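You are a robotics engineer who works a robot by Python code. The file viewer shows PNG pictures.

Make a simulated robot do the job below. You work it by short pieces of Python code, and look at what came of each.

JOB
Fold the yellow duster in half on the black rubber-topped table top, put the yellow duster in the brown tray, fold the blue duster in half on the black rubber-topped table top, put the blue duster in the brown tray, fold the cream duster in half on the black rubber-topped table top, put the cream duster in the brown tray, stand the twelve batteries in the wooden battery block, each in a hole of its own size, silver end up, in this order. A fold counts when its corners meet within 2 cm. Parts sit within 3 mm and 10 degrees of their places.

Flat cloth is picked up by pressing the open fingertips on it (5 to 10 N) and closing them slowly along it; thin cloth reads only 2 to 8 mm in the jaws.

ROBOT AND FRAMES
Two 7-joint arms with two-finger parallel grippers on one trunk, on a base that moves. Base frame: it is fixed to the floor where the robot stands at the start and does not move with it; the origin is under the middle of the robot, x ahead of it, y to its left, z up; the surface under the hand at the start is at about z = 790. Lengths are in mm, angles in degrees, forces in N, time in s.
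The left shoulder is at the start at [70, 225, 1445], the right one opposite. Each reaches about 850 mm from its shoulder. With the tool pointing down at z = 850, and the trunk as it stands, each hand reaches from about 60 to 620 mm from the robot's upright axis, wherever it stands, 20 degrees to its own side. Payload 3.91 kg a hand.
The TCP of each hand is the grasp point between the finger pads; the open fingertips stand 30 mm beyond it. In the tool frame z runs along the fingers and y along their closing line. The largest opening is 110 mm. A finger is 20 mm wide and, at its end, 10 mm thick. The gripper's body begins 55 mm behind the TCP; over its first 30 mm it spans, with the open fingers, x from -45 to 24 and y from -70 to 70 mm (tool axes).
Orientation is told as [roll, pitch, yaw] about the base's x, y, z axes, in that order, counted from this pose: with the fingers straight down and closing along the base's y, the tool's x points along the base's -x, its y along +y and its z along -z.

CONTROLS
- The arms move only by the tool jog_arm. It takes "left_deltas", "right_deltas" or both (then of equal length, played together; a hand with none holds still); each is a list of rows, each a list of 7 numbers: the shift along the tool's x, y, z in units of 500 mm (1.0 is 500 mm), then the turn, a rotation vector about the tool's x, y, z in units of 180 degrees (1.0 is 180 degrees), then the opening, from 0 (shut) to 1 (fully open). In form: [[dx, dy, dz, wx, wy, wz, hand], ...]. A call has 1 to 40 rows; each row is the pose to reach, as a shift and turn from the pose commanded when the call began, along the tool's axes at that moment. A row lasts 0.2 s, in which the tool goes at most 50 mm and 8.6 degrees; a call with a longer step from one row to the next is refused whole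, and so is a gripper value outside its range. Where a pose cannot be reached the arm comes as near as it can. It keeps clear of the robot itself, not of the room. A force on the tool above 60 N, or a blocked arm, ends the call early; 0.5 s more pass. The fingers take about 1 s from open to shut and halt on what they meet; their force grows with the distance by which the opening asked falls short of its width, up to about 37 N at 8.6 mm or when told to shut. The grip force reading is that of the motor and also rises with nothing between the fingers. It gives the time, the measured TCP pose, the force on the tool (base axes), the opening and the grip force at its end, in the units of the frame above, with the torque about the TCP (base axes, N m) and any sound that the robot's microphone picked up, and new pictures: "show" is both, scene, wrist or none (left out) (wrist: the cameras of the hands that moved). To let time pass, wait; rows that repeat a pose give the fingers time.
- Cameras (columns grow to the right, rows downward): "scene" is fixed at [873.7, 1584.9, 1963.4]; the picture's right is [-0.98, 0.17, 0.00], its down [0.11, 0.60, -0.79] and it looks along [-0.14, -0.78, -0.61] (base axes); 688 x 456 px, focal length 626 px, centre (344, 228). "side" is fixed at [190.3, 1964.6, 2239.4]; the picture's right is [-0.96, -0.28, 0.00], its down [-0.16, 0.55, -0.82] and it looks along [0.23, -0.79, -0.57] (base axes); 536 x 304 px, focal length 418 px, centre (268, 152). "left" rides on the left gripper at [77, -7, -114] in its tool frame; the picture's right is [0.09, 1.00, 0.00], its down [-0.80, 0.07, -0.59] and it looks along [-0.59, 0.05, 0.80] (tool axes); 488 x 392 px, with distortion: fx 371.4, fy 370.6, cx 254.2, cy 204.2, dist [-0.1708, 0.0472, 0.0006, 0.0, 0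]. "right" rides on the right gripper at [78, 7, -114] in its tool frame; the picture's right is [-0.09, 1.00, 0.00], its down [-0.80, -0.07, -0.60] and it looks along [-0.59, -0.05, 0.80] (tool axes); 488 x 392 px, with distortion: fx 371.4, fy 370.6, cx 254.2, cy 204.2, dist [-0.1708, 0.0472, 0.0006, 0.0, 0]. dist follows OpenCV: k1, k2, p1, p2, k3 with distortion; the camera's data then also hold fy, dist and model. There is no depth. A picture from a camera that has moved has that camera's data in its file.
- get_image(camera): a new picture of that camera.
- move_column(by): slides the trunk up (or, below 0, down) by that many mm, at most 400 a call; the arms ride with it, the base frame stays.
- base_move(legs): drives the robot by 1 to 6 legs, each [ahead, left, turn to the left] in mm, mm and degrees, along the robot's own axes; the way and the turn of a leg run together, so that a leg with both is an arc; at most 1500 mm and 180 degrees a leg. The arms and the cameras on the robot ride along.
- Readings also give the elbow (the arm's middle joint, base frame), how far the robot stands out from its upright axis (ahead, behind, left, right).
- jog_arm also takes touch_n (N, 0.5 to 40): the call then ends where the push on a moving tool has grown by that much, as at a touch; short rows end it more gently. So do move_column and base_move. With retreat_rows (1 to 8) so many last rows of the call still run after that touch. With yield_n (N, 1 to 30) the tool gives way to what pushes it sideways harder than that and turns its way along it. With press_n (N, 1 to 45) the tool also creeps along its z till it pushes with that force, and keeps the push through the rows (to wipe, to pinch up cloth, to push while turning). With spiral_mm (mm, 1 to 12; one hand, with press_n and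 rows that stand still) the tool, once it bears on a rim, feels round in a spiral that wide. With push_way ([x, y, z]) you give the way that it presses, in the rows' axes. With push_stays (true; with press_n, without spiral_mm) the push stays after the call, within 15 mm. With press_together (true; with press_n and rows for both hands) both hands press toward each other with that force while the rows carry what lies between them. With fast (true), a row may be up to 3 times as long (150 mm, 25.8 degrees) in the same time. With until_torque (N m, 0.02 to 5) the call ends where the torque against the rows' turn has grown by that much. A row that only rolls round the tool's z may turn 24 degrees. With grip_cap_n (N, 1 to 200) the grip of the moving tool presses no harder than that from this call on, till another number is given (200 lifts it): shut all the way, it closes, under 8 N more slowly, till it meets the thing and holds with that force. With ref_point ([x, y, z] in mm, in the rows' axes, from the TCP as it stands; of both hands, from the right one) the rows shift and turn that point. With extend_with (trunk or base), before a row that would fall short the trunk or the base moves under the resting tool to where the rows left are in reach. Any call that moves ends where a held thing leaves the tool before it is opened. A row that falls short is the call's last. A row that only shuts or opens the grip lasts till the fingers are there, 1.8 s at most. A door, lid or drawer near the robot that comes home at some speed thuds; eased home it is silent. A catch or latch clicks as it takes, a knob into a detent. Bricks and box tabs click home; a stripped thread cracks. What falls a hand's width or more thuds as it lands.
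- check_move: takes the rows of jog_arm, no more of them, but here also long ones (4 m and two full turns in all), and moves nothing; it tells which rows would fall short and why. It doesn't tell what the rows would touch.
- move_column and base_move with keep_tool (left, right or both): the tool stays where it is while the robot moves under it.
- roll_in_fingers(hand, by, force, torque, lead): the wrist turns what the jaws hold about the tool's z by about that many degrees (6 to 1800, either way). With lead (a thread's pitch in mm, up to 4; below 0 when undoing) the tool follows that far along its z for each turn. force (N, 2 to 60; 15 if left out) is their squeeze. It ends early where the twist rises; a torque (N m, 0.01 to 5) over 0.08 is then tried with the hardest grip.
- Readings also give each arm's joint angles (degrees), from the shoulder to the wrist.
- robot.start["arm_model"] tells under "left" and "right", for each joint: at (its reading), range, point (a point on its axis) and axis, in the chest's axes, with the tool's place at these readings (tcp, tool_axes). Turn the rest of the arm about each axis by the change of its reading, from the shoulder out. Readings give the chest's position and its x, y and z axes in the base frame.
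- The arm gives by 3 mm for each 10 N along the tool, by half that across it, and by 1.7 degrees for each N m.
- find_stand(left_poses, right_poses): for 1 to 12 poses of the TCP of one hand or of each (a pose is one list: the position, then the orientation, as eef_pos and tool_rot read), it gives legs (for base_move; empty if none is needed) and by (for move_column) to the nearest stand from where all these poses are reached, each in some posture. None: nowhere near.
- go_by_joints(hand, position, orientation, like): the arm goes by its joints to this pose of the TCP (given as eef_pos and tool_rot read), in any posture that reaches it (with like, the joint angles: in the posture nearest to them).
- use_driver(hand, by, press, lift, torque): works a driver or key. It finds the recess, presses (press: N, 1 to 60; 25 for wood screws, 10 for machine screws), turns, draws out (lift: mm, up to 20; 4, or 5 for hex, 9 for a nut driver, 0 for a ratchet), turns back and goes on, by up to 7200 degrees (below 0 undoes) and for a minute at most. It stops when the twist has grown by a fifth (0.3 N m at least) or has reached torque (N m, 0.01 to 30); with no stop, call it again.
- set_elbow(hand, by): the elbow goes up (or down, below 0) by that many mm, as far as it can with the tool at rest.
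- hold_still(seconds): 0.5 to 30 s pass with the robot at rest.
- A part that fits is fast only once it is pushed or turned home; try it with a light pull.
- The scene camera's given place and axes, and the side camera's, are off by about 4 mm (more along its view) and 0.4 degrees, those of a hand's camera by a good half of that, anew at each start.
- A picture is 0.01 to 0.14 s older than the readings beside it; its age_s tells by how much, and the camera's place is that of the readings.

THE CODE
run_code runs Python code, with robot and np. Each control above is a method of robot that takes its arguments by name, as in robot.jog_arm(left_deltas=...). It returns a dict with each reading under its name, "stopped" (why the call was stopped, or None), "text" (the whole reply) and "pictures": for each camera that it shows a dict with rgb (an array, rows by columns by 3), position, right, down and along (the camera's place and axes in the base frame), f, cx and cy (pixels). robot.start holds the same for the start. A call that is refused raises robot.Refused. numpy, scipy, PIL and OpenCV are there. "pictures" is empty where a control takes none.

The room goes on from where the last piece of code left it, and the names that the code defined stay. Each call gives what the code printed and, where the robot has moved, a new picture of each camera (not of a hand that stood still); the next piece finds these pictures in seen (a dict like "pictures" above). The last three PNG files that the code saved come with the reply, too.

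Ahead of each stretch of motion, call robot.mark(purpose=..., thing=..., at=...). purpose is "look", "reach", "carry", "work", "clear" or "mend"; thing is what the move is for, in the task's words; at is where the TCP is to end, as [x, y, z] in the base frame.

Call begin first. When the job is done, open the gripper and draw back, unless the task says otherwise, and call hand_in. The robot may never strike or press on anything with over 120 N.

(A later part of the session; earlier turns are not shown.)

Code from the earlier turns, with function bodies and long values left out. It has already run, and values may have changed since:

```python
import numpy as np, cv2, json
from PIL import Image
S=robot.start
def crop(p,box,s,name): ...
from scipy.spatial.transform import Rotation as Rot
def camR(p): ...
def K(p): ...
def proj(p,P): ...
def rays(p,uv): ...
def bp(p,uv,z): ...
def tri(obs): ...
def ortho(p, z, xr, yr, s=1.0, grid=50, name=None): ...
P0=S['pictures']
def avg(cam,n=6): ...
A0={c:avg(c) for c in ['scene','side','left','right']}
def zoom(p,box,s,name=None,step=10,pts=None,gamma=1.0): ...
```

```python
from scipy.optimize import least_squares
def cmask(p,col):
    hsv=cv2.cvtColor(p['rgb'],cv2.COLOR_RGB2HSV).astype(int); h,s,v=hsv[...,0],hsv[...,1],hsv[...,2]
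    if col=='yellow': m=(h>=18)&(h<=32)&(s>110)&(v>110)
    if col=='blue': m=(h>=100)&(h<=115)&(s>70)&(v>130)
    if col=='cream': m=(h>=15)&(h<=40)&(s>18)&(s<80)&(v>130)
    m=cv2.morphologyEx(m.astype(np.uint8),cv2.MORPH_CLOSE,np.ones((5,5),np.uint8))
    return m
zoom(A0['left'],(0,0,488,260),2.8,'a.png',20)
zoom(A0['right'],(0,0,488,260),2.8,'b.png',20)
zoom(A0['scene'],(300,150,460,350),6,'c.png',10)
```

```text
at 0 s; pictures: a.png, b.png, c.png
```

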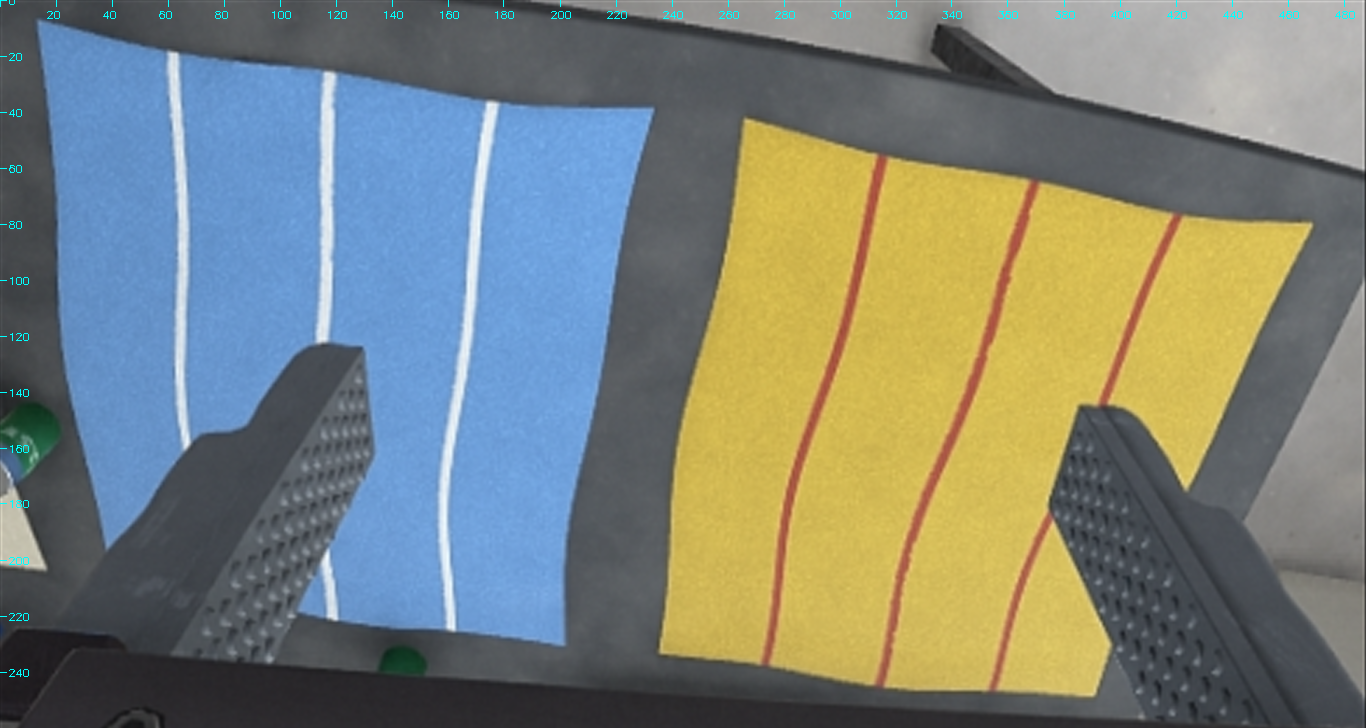

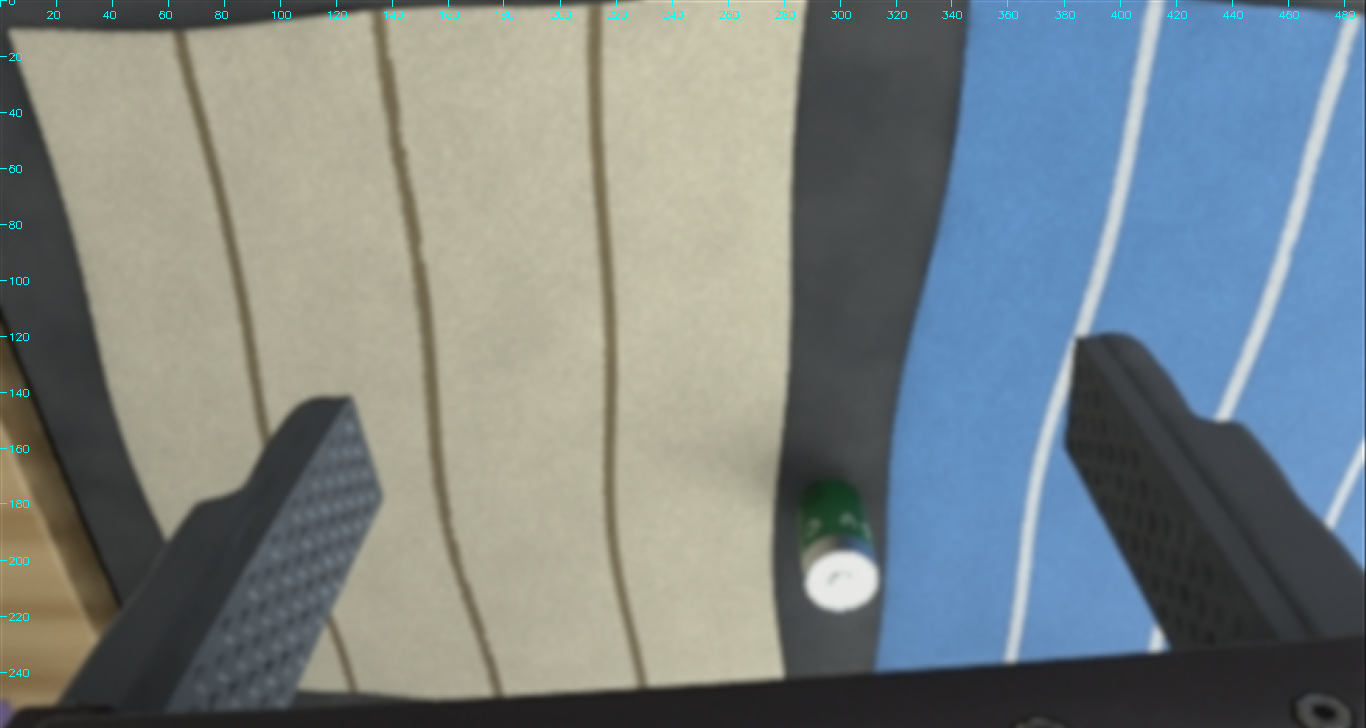

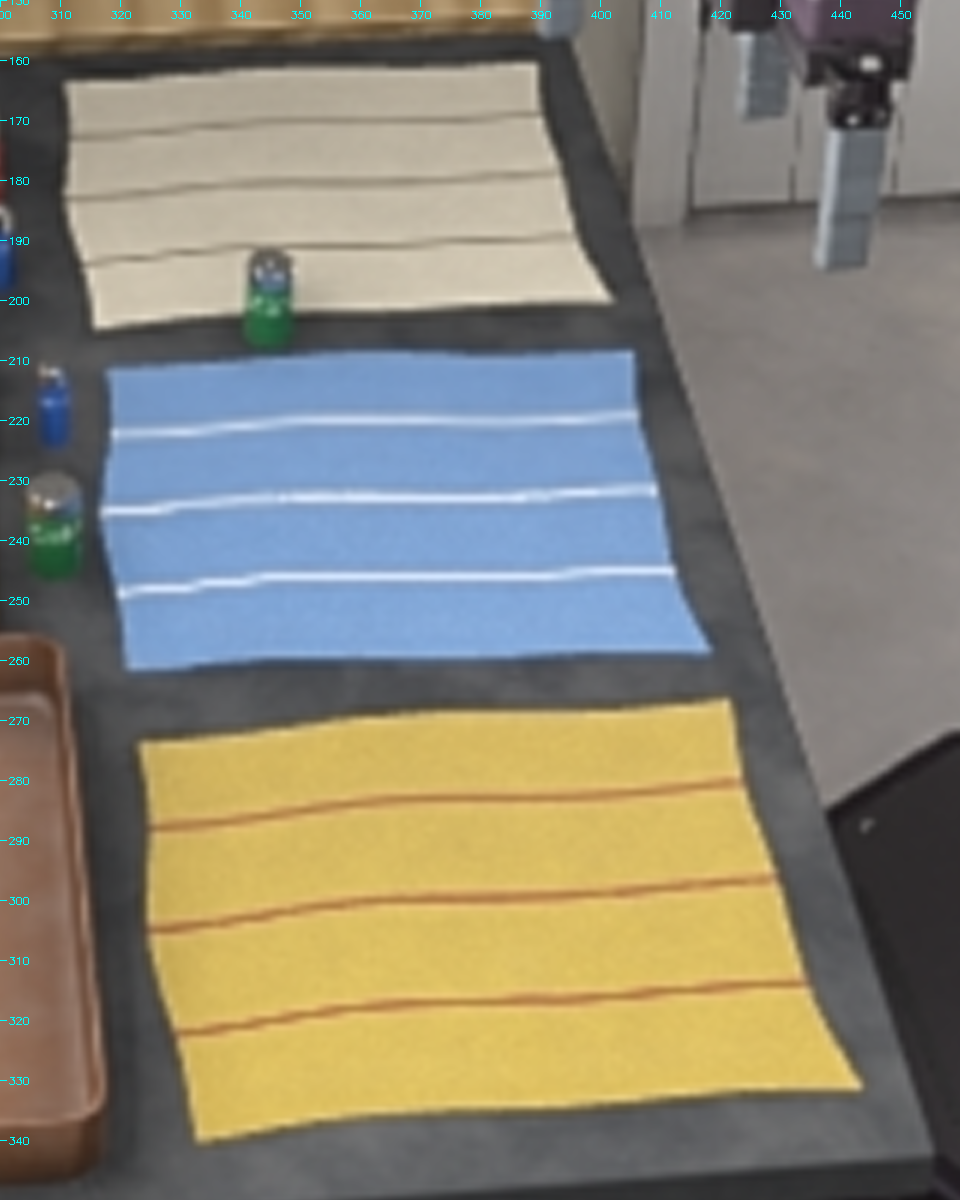

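```python
L_=lambda x,y:(x/2.8,y/2.8); C_=lambda x,y:(300+x/6,150+y/6); D_=lambda x,y:(170+x/3.5,y/3.5)
obs={
'bNR':{'left':L_(38,19),'scene':C_(634,351),'side':D_(553,579)},
'bN1':{'left':L_(173,52),'scene':C_(638,414)},
'bN2':{'left':L_(329,72),'scene':C_(657,490)},
'bN3':{'left':L_(492,102),'scene':C_(674,571)},
'bNL':{'left':L_(655,108),'scene':C_(713,653),'side':D_(514,669)},
'bFL':{'left':L_(566,646),'scene':C_(127,671),'side':D_(341,625)},
'bF3':{'left':L_(451,631),'scene':C_(118,594)},
'bF2':{'left':L_(334,620),'scene':C_(101,513)},
'yNR':{'left':L_(745,117),'scene':C_(731,698),'side':D_(505,684)},
'yN1':{'left':L_(882,155),'scene':C_(742,782)},
'yN2':{'left':L_(1035,181),'scene':C_(777,880)},
'yN3':{'left':L_(1177,215),'scene':C_(807,984)},
'yNL':{'left':L_(1314,223),'scene':C_(864,1090),'side':D_(464,799)},
'yFL':{'left':L_(1095,696),'scene':C_(196,1143),'side':D_(272,751)},
'yF3':{'left':L_(993,691),'scene':C_(178,1033)},
'yF2':{'left':L_(881,686),'scene':C_(148,931)},
'yF1':{'left':L_(766,665),'scene':C_(148,829)},
'yFR':{'left':L_(659,654),'scene':C_(138,742),'side':D_(329,645)},
'cFL':{'left':L_(47,570),'scene':C_(93,330),'side':D_(398,531)},
'cNR':{'right':L_(8,28),'scene':C_(538,61),'side':D_(589,485)},
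'cN1':{'right':L_(180,31),'scene':C_(541,115)},
'cN2':{'right':L_(378,11),'scene':C_(561,174)},
'cN3':{'right':L_(596,4),'scene':C_(577,237)},
'cFR':{'scene':C_(63,82),'side':D_(439,458)},
'cNL':{'scene':C_(616,302),'side':D_(557,562)},
'bFR':{'scene':C_(105,369),'side':D_(395,543)},
}
def adj(p,d):
    q=dict(p); R=Rot.from_rotvec(np.radians(d[3:6])).as_matrix()@camR(p)
    q['position']=p['position']+d[:3]; q['right'],q['down'],q['along']=R.T; return q
cams=['scene','side','left','right']; names=list(obs)
X0=np.array([bp(A0['scene'],obs[n]['scene'],792)[0,:2] for n in names])
def res(v):
    d=v[:24].reshape(4,6); z=v[24]; X=v[25:].reshape(-1,2); r=[]
    cs={c:adj(A0[c],d[i]) for i,c in enumerate(cams)}
    for n,x in zip(names,X):
        for c,uv in obs[n].items(): r+=list((proj(cs[c],[*x,z])[0]-uv)/0.5)
    for i,c in enumerate(cams):
        s=(4,0.4) if i<2 else (1.5,0.22)
        r+=list(d[i,:3]/s[0])+list(d[i,3:]/s[1])
    r.append((z-792)/5); return np.array(r)
o=least_squares(res,np.r_[np.zeros(24),792,X0.ravel()])
dcam={c:o.x[6*i:6*i+6] for i,c in enumerate(cams)}
print({c:np.round(d,2) for c,d in dcam.items()},o.x[24],np.sqrt(np.mean(o.fun**2)))
PT=dict(zip(names,o.x[25:].reshape(-1,2)))
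for n in names: print(n,PT[n].round(1))
sc=adj(A0['scene'],dcam['scene']); sd=adj(A0['side'],dcam['side'])
E_=lambda x,y:(200+x/8,235+y/8)
print('tray rim')
for a,b in [(E_(930,815),D_(238,733)),(E_(290,855),D_(119,703)),(E_(315,203),D_(204,586)),(E_(882,167),D_(320,608))]:
    print(tri([(sc,a),(sd,b)]))
print('legs',bp(sd,[D_(141,1043),D_(535,793),D_(546,765),D_(622,548)],0).round())
print('table corners',bp(sd,[D_(69,718),D_(471,826),D_(607,481),D_(293,422)],790).round())
print('near-left leg top',tri([(sc,(350+184/2.5,885/2.5)),(sd,D_(428,833))]))
# trunk outline, in the plane of its left side
def bpy(p,uv,y):
    d=rays(p,uv); t=(y-p['position'][1])/d[:,1]; return p['position']+d*t[:,None]
print('trunk',bpy(sd,[D_(780,215),D_(930,220),D_(888,390),D_(790,383)],130).round())
print('sill',tri([(sc,(210.5,153)),(sd,D_(238,393))]))
```

```text
{'scene': array([-0.78, -1.2 , -1.72, -0.18,  0.33,  0.09]), 'side': array([ 0.2 ,  2.82, -0.8 ,  0.22, -0.1 , -0.09]), 'left': array([-0.61, -0.57,  0.35,  0.11,  0.08, -0.11]), 'right': array([ 0.69,  0.34,  0.  ,  0.04, -0.09,  0.04])} 791.9794100122373 0.4156826530209233
bNR [391.3   3.7]
bN1 [403.5  59.5]
bN2 [409.8 123.7]
bN3 [418.5 189. ]
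bNL [416.2 253.4]
bFL [697.4 221.9]
bF3 [693.  160.1]
bF2 [691.9  95.6]
yNR [416.9 289. ]
yN1 [426.3 345.7]
yN2 [429.1 410.8]
yN3 [434.8 476.2]
yNL [428.8 540.2]
yFL [710.5 523.8]
yF3 [709.8 461.8]
yF2 [712.1 397.4]
yF1 [702.1 331.4]
yFR [699.  272.5]
cFL [672.9 -66.3]
cNR [ 374.2 -295.3]
cN1 [ 384.9 -238.2]
cN2 [ 388.8 -174.3]
cN3 [ 395.  -108.6]
cFR [ 657.6 -317.4]
cNL [390.3 -42.6]
bFR [672.2 -26.5]
tray rim
(array([754.22669836, 541.89188146, 832.83509285]), [array([ 0. , -0.3]), array([-0. ,  0.1])])
(array([946.31957403, 516.63282632, 821.9908639 ]), [array([-0.,  0.]), array([ 0., -0.])])
(array([926.59447581, 214.41354055, 822.31130436]), [array([0. , 0.7]), array([ 0.1, -0.3])])
(array([728.17979748, 226.55140304, 824.85966574]), [array([-0. , -0.2]), array([-0. ,  0.1])])
legs [[  987.   508.     0.]
 [  416.  -299.     0.]
 [  408.  -390.     0.]
 [  349. -1254.     0.]]
table corners [[1021.  534.  790.]
 [ 409.  586.  790.]
 [ 345. -321.  790.]
 [ 961. -369.  790.]]
near-left leg top (array([475.7301753 , 542.20748198, 715.65049894]), [array([0. , 0.6]), array([ 0.1, -0.3])])
trunk [[ 139.  130. 1508.]
 [ -39.  130. 1521.]
 [ -38.  130. 1281.]
 [  88.  130. 1273.]]
sill (array([ 986.99003614, -142.37094579,  971.5297081 ]), [array([-0.1, -0.5]), array([-0. ,  0.2])])
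at 0 s; pictures: none, as the robot has not moved
```

```python
ortho(sc,826,(680,1060),(-400,600),1.4,name='a.png')
ortho(sd,826,(680,1060),(-400,600),1.4,name='b.png')
zoom(A0['scene'],(100,130,260,456),3.5,'c.png',20)
AM=S['arm_model']
R0=np.diag([-1.,1,-1])
def rpy2R(r): return Rot.from_euler('xyz',r,degrees=True).as_matrix()@R0
def R2rpy(R): return Rot.from_matrix(R@R0).as_euler('xyz',degrees=True)
def fk(h,q,full=False):
    m=AM[h]; R=np.eye(3); t=np.zeros(3); pts=[];axs=[]
    for i in range(7):
        a=np.array(m['axis'][i]); a=a/np.linalg.norm(a); p=np.array(m['point'][i])
        pts.append(R@p+t); axs.append(R@a)
        Ri=Rot.from_rotvec(a*np.radians(q[i]-m['at'][i])).as_matrix()
        t=t+R@(p-Ri@p); R=R@Ri
    P=R@np.array(m['tcp'])+t; T=R@np.array(m['tool_axes']).T
    return (P,T,np.array(pts),np.array(axs)) if full else (P,T)
def ik(h,P,T,q0,it=60,marg=3):
    lo,hi=np.array(AM[h]['range']).T; q=np.array(q0,float)
    for k in range(it):
        p,t,pts,axs=fk(h,q,True)
        e=np.r_[(P-p)/300,Rot.from_matrix(T@t.T).as_rotvec()]
        if np.linalg.norm(e)<1e-4: break
        J=np.r_[np.cross(axs,p-pts).T/300,axs.T]
        w=np.ones(7)
        for _ in range(3):
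            Jw=J*w; dq=np.degrees(w*(Jw.T@np.linalg.solve(Jw@Jw.T+1e-3*np.eye(6),e)))
            sat=((q>=hi-marg-1e-6)&(dq>0))|((q<=lo+marg+1e-6)&(dq<0))
            if not sat.any(): break
            w[sat]=0
        dq*=min(1,15/max(1e-9,np.abs(dq).max())); q=np.clip(q+dq,lo+marg,hi-marg)
    return q,np.linalg.norm(e[:3])*300,np.degrees(np.linalg.norm(e[3:]))
def tochest(P,T,st):
    x,y,hd,z=st; Rz=Rot.from_euler('z',hd,degrees=True).as_matrix()
    return Rz.T@(np.array(P,float)-[x,y,z])-[4,0,0],Rz.T@T
def track(h,poses,st,q0,show=True):
    q=np.array(q0,float); out=[]
    for P,r in poses:
        p,t=tochest(P,rpy2R(r),st); q,ep,er=ik(h,p,t,q)
        el=fk(h,q,True)[2][3]
        if show: print(h,P,np.round(q),'err',round(ep,1),round(er,1),'elbow',el.round())
        out.append((q,ep,er))
    return out
for st in [(240,330,-4,1250)]:
    print(st)
    track('left',[((470,520,1000),(0,0,-45)),((571,510,820),(0,0,-94)),((640,505,990),(0,0,-94)),((510,515,825),(0,0,-94)),((915,472,1000),(0,0,-94)),((795,480,830),(0,0,-94))],st,S['left_joint angles'])
    track('right',[((470,260,950),(0,0,45)),((560,305,820),(0,0,86)),((630,300,990),(0,0,86)),((500,310,825),(0,0,86)),((900,268,1000),(0,0,86)),((780,278,830),(0,0,86))],st,S['right_joint angles'])
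```

```text
(240, 330, -4, 1250)
left (470, 520, 1000) [ 107.   58. -111.  141.  -81.    8.  131.] err 64.2 7.6 elbow [236. 467.  46.]
left (571, 510, 820) [  88.   51. -126.  122.  -57.  -20.   65.] err 0.0 0.0 elbow [267. 445. -18.]
left (640, 505, 990) [ 110.   53. -113.  124.  -78.    7.   69.] err 0.0 0.0 elbow [252. 451.  62.]
left (510, 515, 825) [  86.   55. -129.  131.  -57.  -28.   69.] err 0.0 0.0 elbow [249. 459. -24.]
left (915, 472, 1000) [  98.    2. -131.   27.  -78.   40.   26.] err 0.0 0.0 elbow [364. 219.  31.]
left (795, 480, 830) [  84.   28. -112.   72.  -64.    3.   45.] err 0.0 0.0 elbow [336. 349. -34.]
right (470, 260, 950) [ -23.   14.  -38.  141.  -10. -112.    0.] err 35.5 3.1 elbow [ -34. -286. -278.]
right (560, 305, 820) [  -9.    0.  -34.  110.  -20. -103.  -37.] err 0.0 0.0 elbow [  38. -217. -299.]
right (630, 300, 990) [   1.   -3.  -32.  119.   -5. -112.  -53.] err 59.1 9.3 elbow [  88. -201. -299.]
right (500, 310, 825) [ -12.   11.  -46.  118.   -5. -103.  -37.] err 0.0 0.0 elbow [  20. -267. -294.]
right (900, 268, 1000) [  61.  -17.  -11.   41.    7. -103.  -76.] err 0.0 0.0 elbow [ 324. -133. -121.]
right (780, 278, 830) [ 26. -11. -24.  69.   9. -97. -73.] err 0.0 0.0 elbow [ 211. -161. -255.]
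at 0 s; pictures: a.png, b.png, c.png
```

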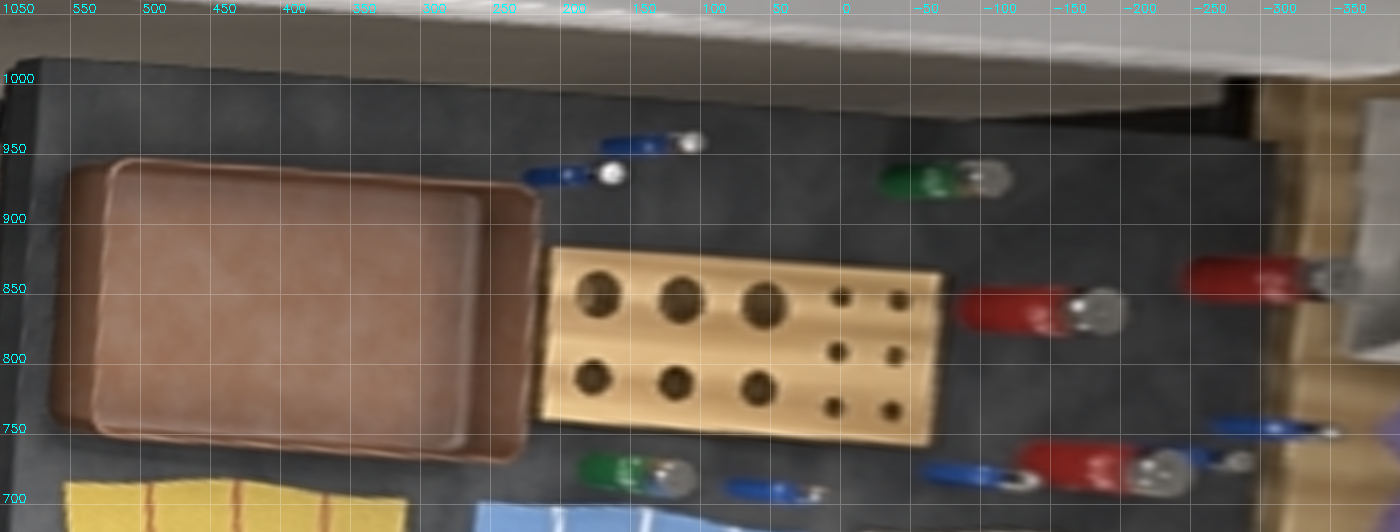

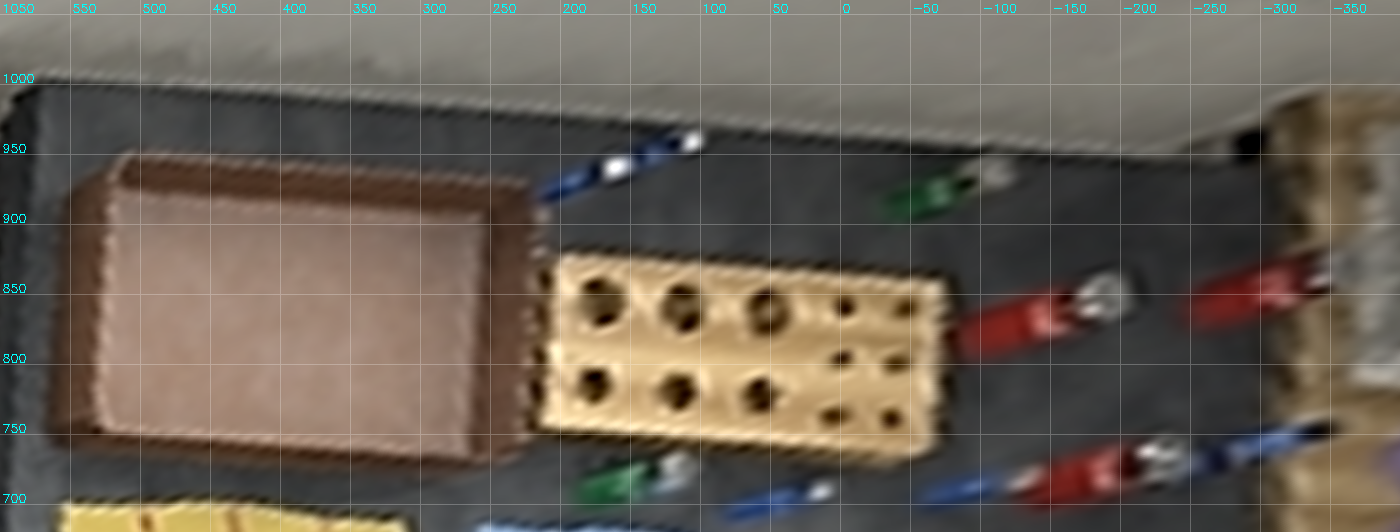

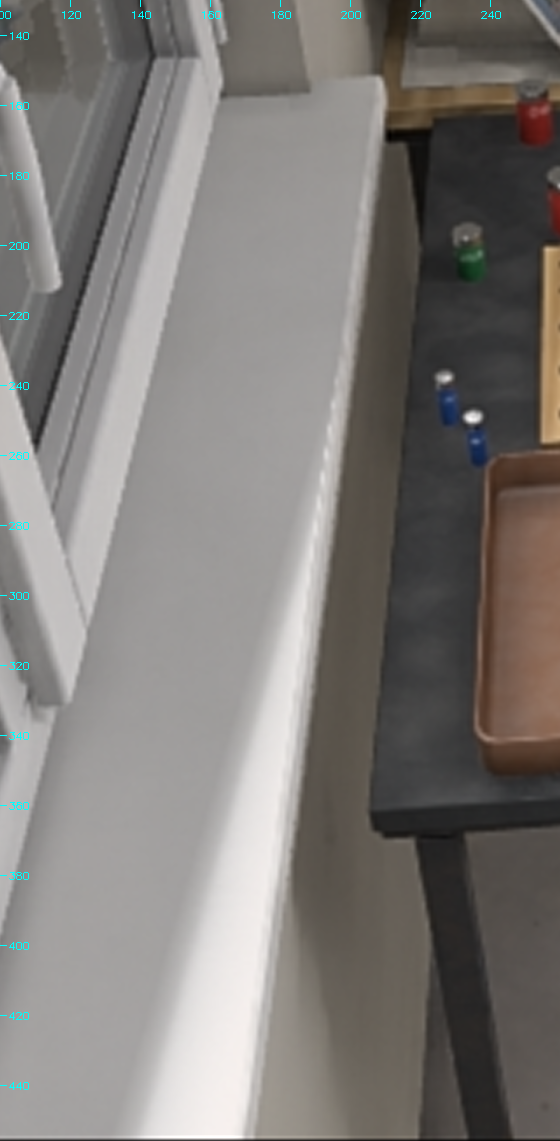

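```python
def fkf(h):
    m=AM[h]; A=np.array(m['axis']); A/=np.linalg.norm(A,axis=1,keepdims=True); Pn=np.array(m['point']); at=np.array(m['at'])
    Ks=[np.array([[0,-a[2],a[1]],[a[2],0,-a[0]],[-a[1],a[0],0]]) for a in A]; K2=[k@k for k in Ks]
    tcp=np.array(m['tcp']); TA=np.array(m['tool_axes']).T; I=np.eye(3)
    def f(q):
        R=I; t=np.zeros(3); pts=np.empty((7,3)); axs=np.empty((7,3)); th=np.radians(q-at)
        for i in range(7):
            pts[i]=R@Pn[i]+t; axs[i]=R@A[i]
            R=R@(I+np.sin(th[i])*Ks[i]+(1-np.cos(th[i]))*K2[i]); t=pts[i]-R@Pn[i]
        return R@tcp+t,R@TA,pts,axs
    return f
FK={h:fkf(h) for h in ['left','right']}
def ik2(h,P,T,q0,it=25):
    lo,hi=np.array(AM[h]['range']).T; q=np.array(q0,float)
    for k in range(it):
        p,t,pts,axs=FK[h](q); E=T@t.T
        e=np.r_[(P-p)/300,0.5*np.array([E[2,1]-E[1,2],E[0,2]-E[2,0],E[1,0]-E[0,1]])]
        J=np.r_[np.cross(axs,p-pts).T/300,axs.T]
        Ji=J.T@np.linalg.inv(J@J.T+5e-4*np.eye(6))
        g=np.exp(-(q-lo)/10)-np.exp(-(hi-q)/10)
        dq=np.degrees(Ji@e)+(np.eye(7)-Ji@J)@g*(8 if k<it-4 else 0)
        dq*=min(1,15/max(1e-9,np.abs(dq).max())); q=np.clip(q+dq,lo,hi)
    return q,np.linalg.norm(e[:3])*300,min((q-lo).min(),(hi-q).min())
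def score(h,poses,st,q0,show=False):
    q=np.array(q0,float); m=99; e=0
    for P,r in poses:
        p,t=tochest(P,rpy2R(r),st); q,ep,mg=ik2(h,p,t,q); m=min(m,mg); e=max(e,ep)
        if show: print(h,P,q.round(),round(ep,1),round(mg),FK[h](q)[2][3].round())
    return round(m),round(e)
pl=[((571,510,900),(0,0,-70)),((571,510,820),(0,0,-94)),((640,505,985),(0,0,-94)),((510,515,825),(0,0,-94)),((640,505,1010),(0,0,-94)),((915,472,1010),(0,0,-94)),((795,480,830),(0,0,-94))]
pr=[((560,305,900),(0,0,60)),((560,305,820),(0,0,86)),((630,300,985),(0,0,86)),((500,310,825),(0,0,86)),((630,300,1010),(0,0,86)),((900,268,1010),(0,0,86)),((780,278,830),(0,0,86))]
for x,y in [(200,380),(230,330),(260,300),(290,270)]:
  for hd in [-4,8,18]:
    print((x,y,hd),[(z,score('left',pl,(x,y,hd,z),S['left_joint angles']),score('right',pr,(x,y,hd,z),S['right_joint angles'])) for z in [1260,1300,1340,1380]])
print(robot.find_stand(left_poses=[list(p)+list(r) for p,r in pl[1:]],right_poses=[list(p)+list(r) for p,r in pr[1:]]))
```

```text
(200, 380, -4) [(1260, (0, 119), (0, 54)), (1300, (0, 119), (0, 31)), (1340, (0, 125), (0, 1351)), (1380, (0, 124), (0, 1381))]
(200, 380, 8) [(1260, (0, 148), (0, 64)), (1300, (0, 152), (0, 39)), (1340, (0, 158), (0, 15)), (1380, (0, 163), (2, 0))]
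(200, 380, 18) [(1260, (0, 105), (0, 71)), (1300, (0, 126), (0, 42)), (1340, (0, 113), (0, 16)), (1380, (0, 130), (2, 0))]
(230, 330, -4) [(1260, (2, 0), (0, 55)), (1300, (3, 0), (0, 32)), (1340, (1, 0), (0, 10)), (1380, (0, 23), (0, 1389))]
(230, 330, 8) [(1260, (0, 133), (0, 65)), (1300, (0, 136), (0, 39)), (1340, (0, 135), (0, 15)), (1380, (0, 152), (2, 0))]
(230, 330, 18) [(1260, (0, 120), (0, 71)), (1300, (0, 119), (0, 42)), (1340, (0, 127), (0, 16)), (1380, (0, 158), (2, 0))]
(260, 300, -4) [(1260, (9, 0), (0, 57)), (1300, (9, 0), (0, 34)), (1340, (11, 0), (0, 11)), (1380, (13, 0), (3, 0))]
(260, 300, 8) [(1260, (0, 48), (0, 66)), (1300, (0, 50), (0, 40)), (1340, (0, 64), (0, 15)), (1380, (0, 88), (2, 0))]
(260, 300, 18) [(1260, (0, 137), (0, 72)), (1300, (0, 136), (0, 42)), (1340, (0, 124), (0, 15)), (1380, (0, 152), (2, 0))]
(290, 270, -4) [(1260, (3, 0), (0, 58)), (1300, (5, 0), (0, 34)), (1340, (7, 0), (0, 12)), (1380, (11, 0), (3, 0))]
(290, 270, 8) [(1260, (11, 0), (0, 67)), (1300, (13, 0), (0, 40)), (1340, (13, 0), (0, 15)), (1380, (13, 0), (2, 0))]
(290, 270, 18) [(1260, (0, 72), (0, 72)), (1300, (0, 78), (0, 42)), (1340, (0, 94), (0, 16)), (1380, (0, 117), (2, 0))]
{'stopped': None, 'text': 'legs: [[375.0, 225.0, 0.0]]\nby: -100.0', 'legs': [[375.0, 225.0, 0.0]], 'by': -100.0, 'pictures': {}}
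at 0 s; pictures: scene, side
```

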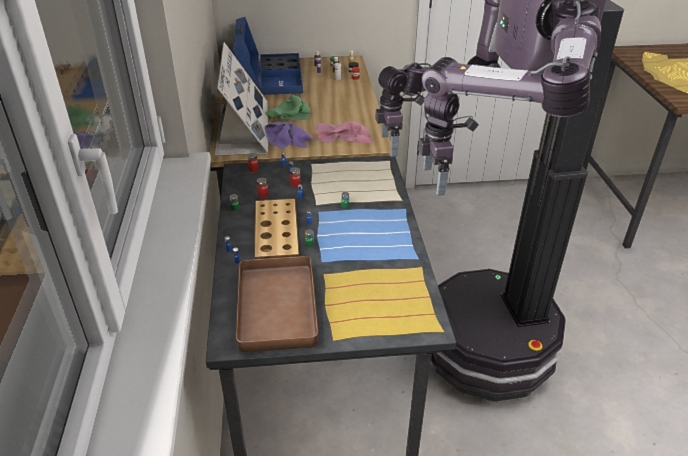

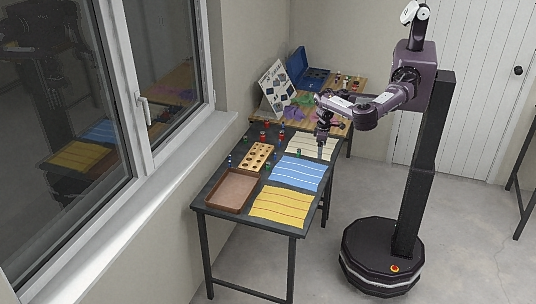

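```python
ST=dict(S); LOG=[]; PICS=[]
def upd(r,show=True):
    global ST
    ST={**ST,**{k:v for k,v in r.items() if k!='pictures'}}
    LOG.append({k:v for k,v in r.items() if k!='pictures'})
    if show:
        print('t',r.get('time_s'),'stopped:',r.get('stopped'),'base',ST['robot x, y, heading'],'chest',ST['chest position'])
        for h in ['left','right']:
            print(' ',h,np.round(ST[h+'_eef_pos'],1),np.round(ST[h+'_tool_rot'],1),'F',np.round(ST[h+'_ft_force'],1),'gap',ST[h+'_finger_gap'],'grip',ST[h+'_grasp_force'],'q',np.round(ST[h+'_joint angles']))
        known=('time_s','left_','right_','trunk travel','robot x','stands out','chest ')
        ex=[l for l in r.get('text','').split('\n') if l and not l.startswith(known)]
        if ex: print('  TEXT:',ex)
    return r
def pose(h): return np.array(ST[h+'_eef_pos'],float),rpy2R(ST[h+'_tool_rot'])
GR={'left':110.,'right':110.}
def mkrows(wps,v=200,w=38,smooth=0.5,start=None,nmax=40):
    # wps: {hand:[(P,rpy,opening_mm),...]}; v may be a list, one value for each leg
    hs=list(wps); n=len(wps[hs[0]]); V={}
    for h in hs:
        P0,Rs=pose(h) if start is None else start[h]
        a=[np.r_[np.zeros(6),GR[h]]]
        for P,r,g in wps[h]:
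            Rt=rpy2R(r) if np.shape(r)==(3,) else r
            a.append(np.r_[Rs.T@(np.array(P,float)-P0),np.degrees(Rot.from_matrix(Rs.T@Rt).as_rotvec()),g])
        V[h]=np.array(a)
    vs=np.broadcast_to(v,(n,))
    T=[max(max(np.linalg.norm(V[h][i+1,:3]-V[h][i,:3])/vs[i],np.linalg.norm(V[h][i+1,3:6]-V[h][i,3:6])/w,abs(V[h][i+1,6]-V[h][i,6])/110) for h in hs)+1e-3 for i in range(n)]
    t=np.r_[0,np.cumsum(T)]; N=int(np.ceil((t[-1]+smooth)/0.2)); t*= (N*0.2-smooth)/t[-1]
    out={}
    for h in hs:
        rows=[]
        for k in range(1,N+1):
            ts=np.linspace(k*0.2-smooth,k*0.2,21)
            x=np.array([np.interp(ts,t,V[h][:,j]).mean() for j in range(7)])
            rows.append([*(x[:3]/500),*(x[3:6]/180),float(np.clip(x[6]/110,0,1))])
        out[h+'_deltas']=[[float(c) for c in r] for r in rows]
    return out
def chk(wps,**k):
    rows=mkrows(wps,**k); r=robot.check_move(**rows); print('rows',len(list(rows.values())[0]),'check:',r['text']); return r
def go(wps,v=200,w=38,smooth=0.5,start=None,show=True,**kw):
    rows=mkrows(wps,v,w,smooth,start); r=robot.jog_arm(**rows,**kw)
    for h in wps: GR[h]=wps[h][-1][2]
    return upd(r,show)
robot.mark(purpose='reach',thing='yellow duster',at=[570,498,822])
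upd(robot.base_move(legs=[[260,284,-3.7]]))
upd(robot.move_column(by=-60))
```

```text
t 2.9 stopped: None base [271.7, 275.0, -3.9] chest [278.7, 279.2, 1444.8]
  left [ 696.1  526.2 1102.8] [-0.3  0.2 -3.5] F [0.8 2.1 0.2] gap 110.0 grip 0.0 q [ 79.  64. -92. 114. -81.  -9. 139.]
  right [ 704.2  171.4 1011.7] [-0.2  0.2 -3.8] F [-0.7 -3.1 -0.2] gap 110.0 grip 0.0 q [   3.   -1.  -22.   99.    0. -102.   22.]
t 4.2 stopped: None base [271.8, 275.0, -3.9] chest [277.3, 278.1, 1384.5]
  left [ 695.4  525.4 1044.2] [-0.3  0.1 -3.5] F [ 1.7 -1.1  0.7] gap 110.0 grip 0.1 q [ 79.  64. -91. 114. -81.  -9. 139.]
  right [703.  170.5 952.4] [-0.2  0.1 -3.8] F [-1.6 -1.4 -0.2] gap 110.0 grip 0.1 q [   3.   -1.  -22.   99.   -0. -102.   22.]
at 4 s; pictures: scene, right, left, side
```

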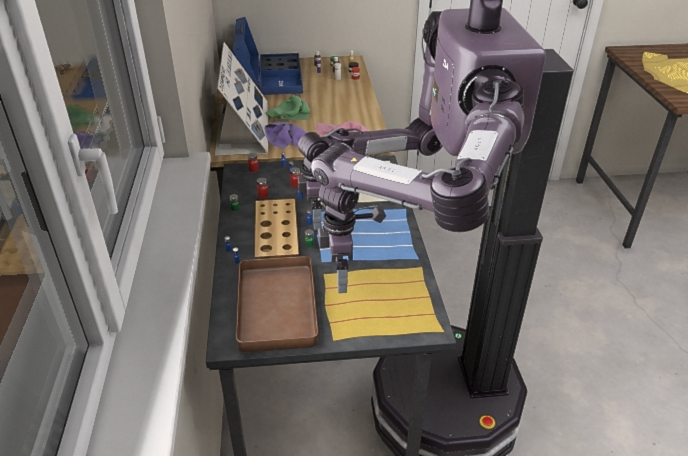

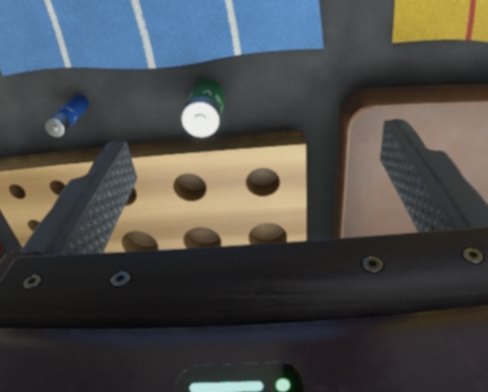

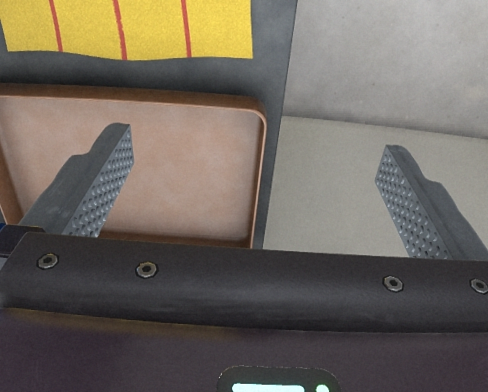

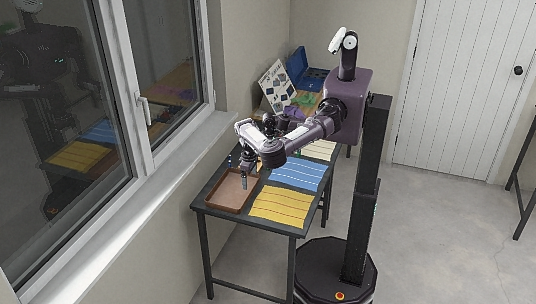

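```python
A1={c:avg(c) for c in ['left','right']}; PICS+= [('left',A0['left']),('right',A0['right']),('left',A1['left']),('right',A1['right'])]
def cam(c,n=4): return adj(avg(c,n),dcam[c]) if c in('scene','side') else avg(c,n)
for c in ['left','right']:
    zoom(A1[c],(0,0,488,260),2.8,c+'.png',20,pts=proj(A1[c],[[*PT[n],792] for n in PT if PT[n][0]>600]))
yl,yr=(0,0,-92.8),(0,0,87.2)
def longrows(wps):
    out={}
    for h in wps:
        P0,Rs=pose(h); rows=[]
        for P,r,g in wps[h]:
            Rt=rpy2R(r) if np.shape(r)==(3,) else r
            rows.append([float(x) for x in [*(Rs.T@(np.array(P,float)-P0)/500),*(Rot.from_matrix(Rs.T@Rt).as_rotvec()/np.pi),g/110]])
        out[h+'_deltas']=rows
    return out
def chkl(wps): print(robot.check_move(**longrows(wps))['text'])
chkl({'left':[((570,498,870),yl,50),((570,498,820),yl,50),((640,495,985),yl,0),((510,501,825),yl,0),((640,495,1010),yl,0),((915,468,1010),yl,0),((795,475,830),yl,0)],
      'right':[((560.5,304,870),yr,50),((560.5,304,820),yr,50),((630,301,985),yr,0),((500,307,825),yr,0),((630,301,1010),yr,0),((903,274,1010),yr,0),((783,281,830),yr,0)]})
```

```text
right hand would fall short: row 6, 7 (row 6: the arm would meet the robot's body; short by 34.0 mm and 0.0 degrees; another posture of the arm reaches the last pose; with extend_with the robot looks for a place from which the rows are in reach)
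at 4 s; pictures: scene, side, left.png, right.png
```

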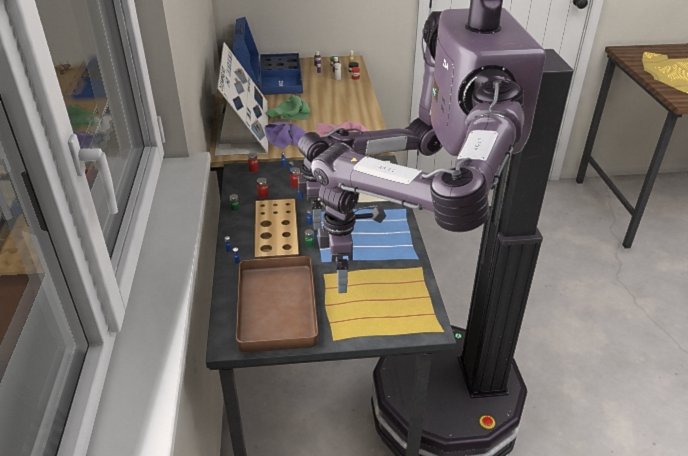

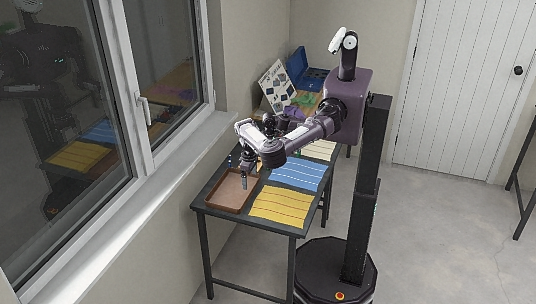

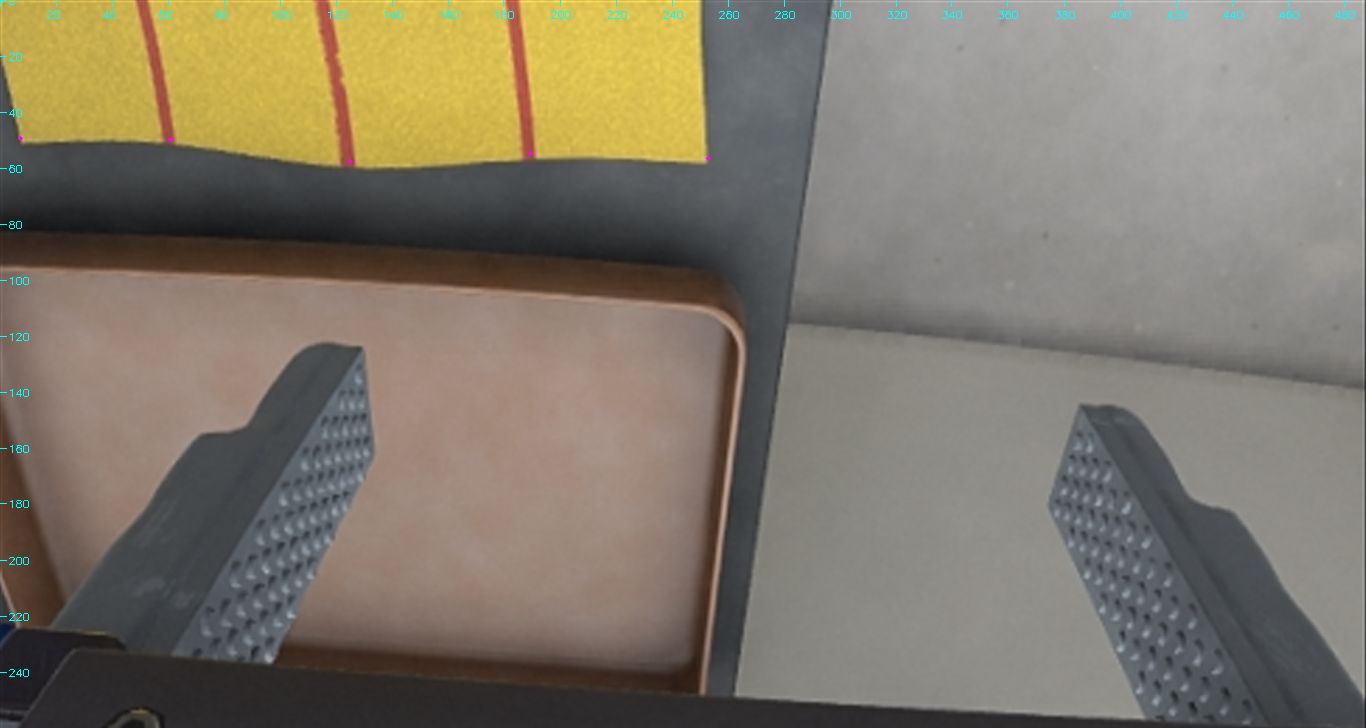

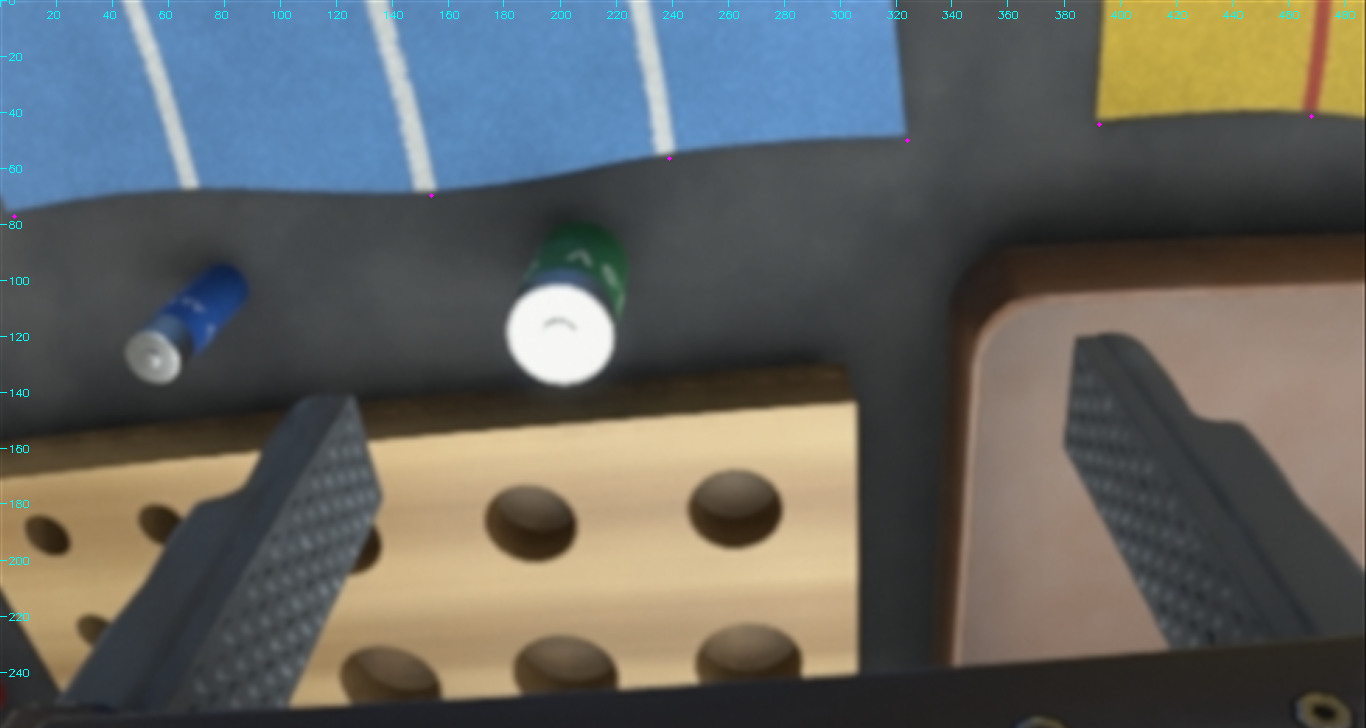

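```python
def ori(yaw,tilt=0,hd=-3.6):
    Rz=lambda a:Rot.from_euler('z',a,degrees=True).as_matrix()
    return Rz(hd)@Rot.from_euler('y',-tilt,degrees=True).as_matrix()@Rz(yaw-hd)@R0
for tl,zt in [(12,1000),(20,1000),(25,990)]:
  print(tl,zt)
  chkl({'left':[((570,498,870),yl,50),((570,498,820),yl,50),((640,495,985),yl,0),((510,501,825),yl,0),((640,495,1000),yl,0),((905,466,zt),ori(-93.6,tl),0),((905,466,945),ori(-93.6,tl),0),((790,473,830),ori(-93.6,tl),0)],
      'right':[((560.5,304,870),yr,50),((560.5,304,820),yr,50),((630,301,985),yr,0),((500,307,825),yr,0),((630,301,1000),yr,0),((893,272,zt),ori(86.4,tl),0),((893,272,945),ori(86.4,tl),0),((778,279,830),ori(86.4,tl),0)]})
```

```text
12 1000
every row is in reach
20 1000
every row is in reach
25 990
every row is in reach
at 4 s; pictures: scene, side
```

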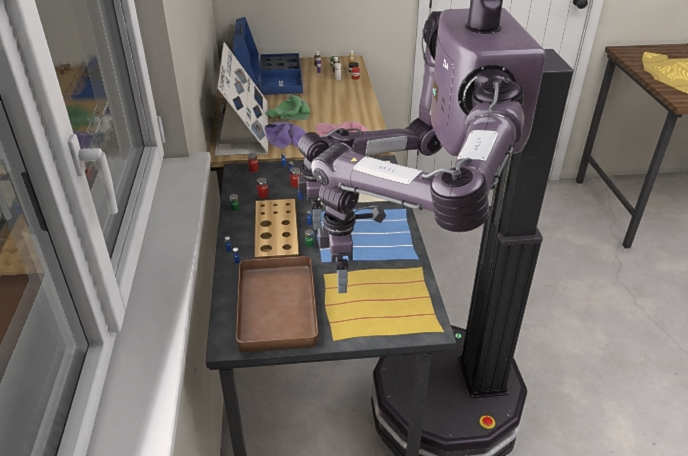

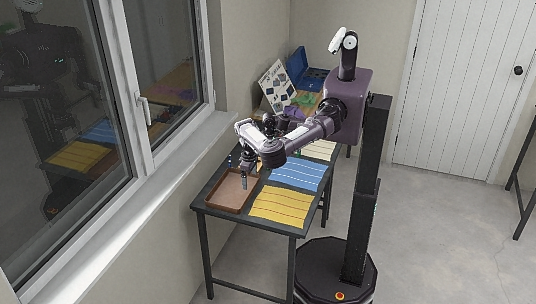

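```python
robot.mark(purpose='reach',thing='yellow duster',at=[570,498,828])
go({'left':[((570,498,865),yl,50),((570,498,828),yl,50)],'right':[((560.5,304,865),yr,50),((560.5,304,828),yr,50)]},v=[200,100])
```

```text
t 9.0 stopped: None base [271.8, 275.1, -3.9] chest [276.7, 277.9, 1384.6]
  left [569.5 497.  828.1] [  0.   -0.2 -92.7] F [-0.7  0.6  2.2] gap 51.0 grip 0.1 q [  62.   54. -122.  106.  -40.  -29.   45.]
  right [560.  302.9 828.6] [ 0.1 -0.1 87.3] F [ 0.8  3.5 -0.1] gap 51.0 grip 0.1 q [  5.   6. -51.  85. -47. -80.   6.]
  TEXT: ["left joints allow a turn about the tool's z of: [230.0, -140.0]", "right joints allow a turn about the tool's z of: [210.0, -270.0]"]
at 9 s; pictures: scene, right, left, side
```

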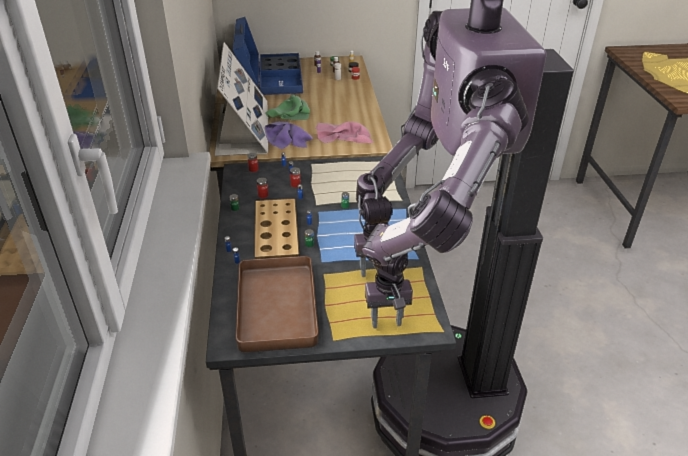

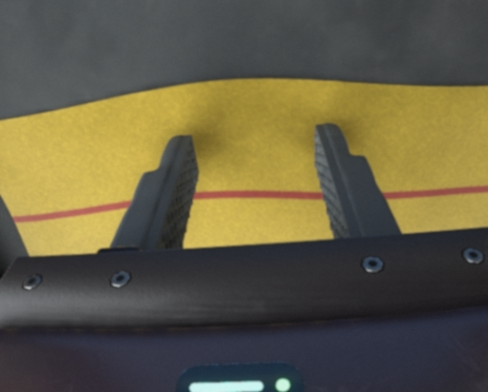

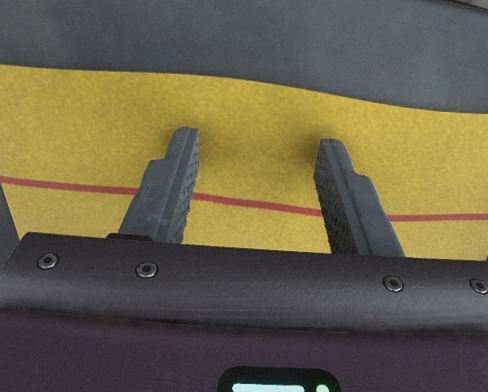

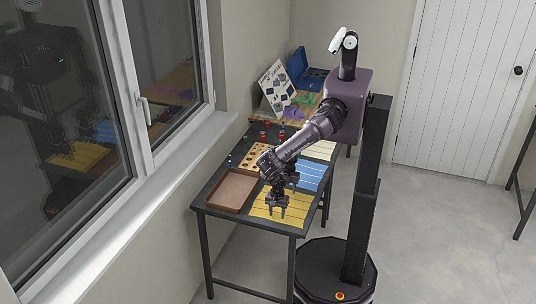

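```python
def pinch(hs,g0,n0=6,step=5,F=7.5,shift=None):
    gs=[g0]*n0+list(np.arange(g0-step,0,-step))+[0,0,0]
    rows={}
    for h in hs:
        _,Rs=pose(h); rr=[]
        for g in gs:
            d=np.zeros(3) if shift is None else Rs.T@(np.array(shift[h],float)*(g0-g)/g0)
            rr.append([float(d[0]/500),float(d[1]/500),0.,0.,0.,0.,float(g/110)])
        rows[h+'_deltas']=rr
    r=robot.jog_arm(**rows,press_n=F)
    for h in hs: GR[h]=0.
    return upd(r)
robot.mark(purpose='work',thing='yellow duster',at=[570,498,821])
r=pinch(['left','right'],50)
```

```text
t 15.2 stopped: None base [271.8, 275.1, -3.9] chest [275.3, 277.8, 1384.6]
  left [569.1 496.8 821.9] [  0.1   0.  -92.6] F [ 1.3 -0.9  6.1] gap 2.2 grip 23.0 q [  61.   53. -121.  105.  -39.  -29.   45.]
  right [560.2 304.4 821.4] [ 0.  -0.1 87.1] F [-1.2  2.6  7.5] gap 2.2 grip 37.1 q [  6.   6. -52.  83. -46. -78.   6.]
  TEXT: ["left joints allow a turn about the tool's z of: [230.0, -140.0]", "right joints allow a turn about the tool's z of: [200.0, -270.0]"]
at 15 s; pictures: scene, right, left, side
```

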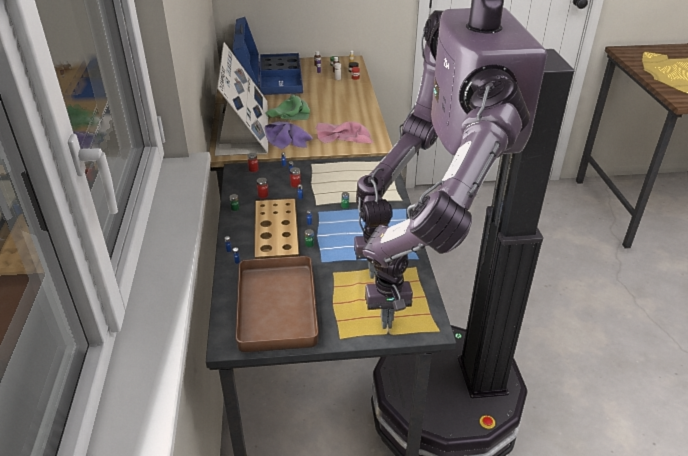

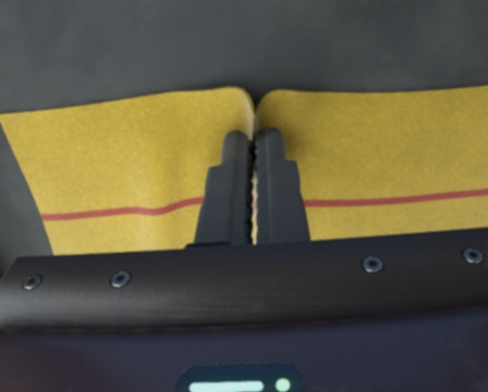

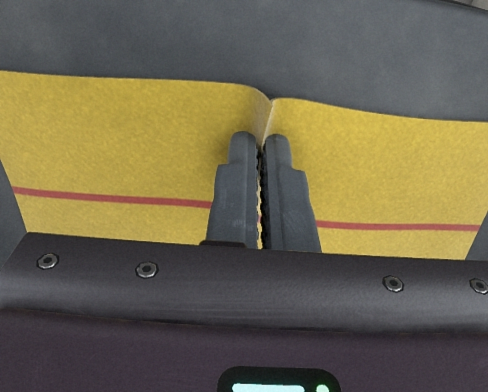

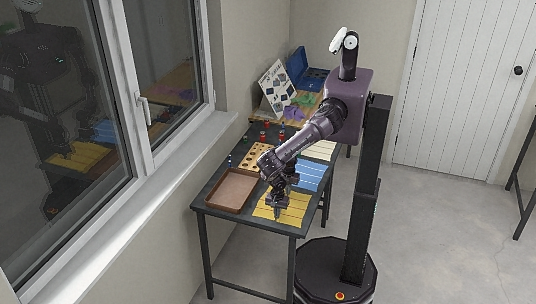

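```python
def views(xr,yr,z=792,s=2.5,cs=('scene','side','left','right'),name='a.png',grid=50):
    ims=[]; V={}
    for c in cs:
        V[c]=cam(c); ims.append(ortho(V[c],z,xr,yr,s,grid))
    if len(ims)==4: im=np.vstack([np.hstack(ims[:2]),np.hstack(ims[2:])])
    else: im=np.hstack(ims)
    Image.fromarray(im).save(name); return V
V=views((400,740),(250,570),s=2)
```

```text
at 15 s; pictures: a.png
```

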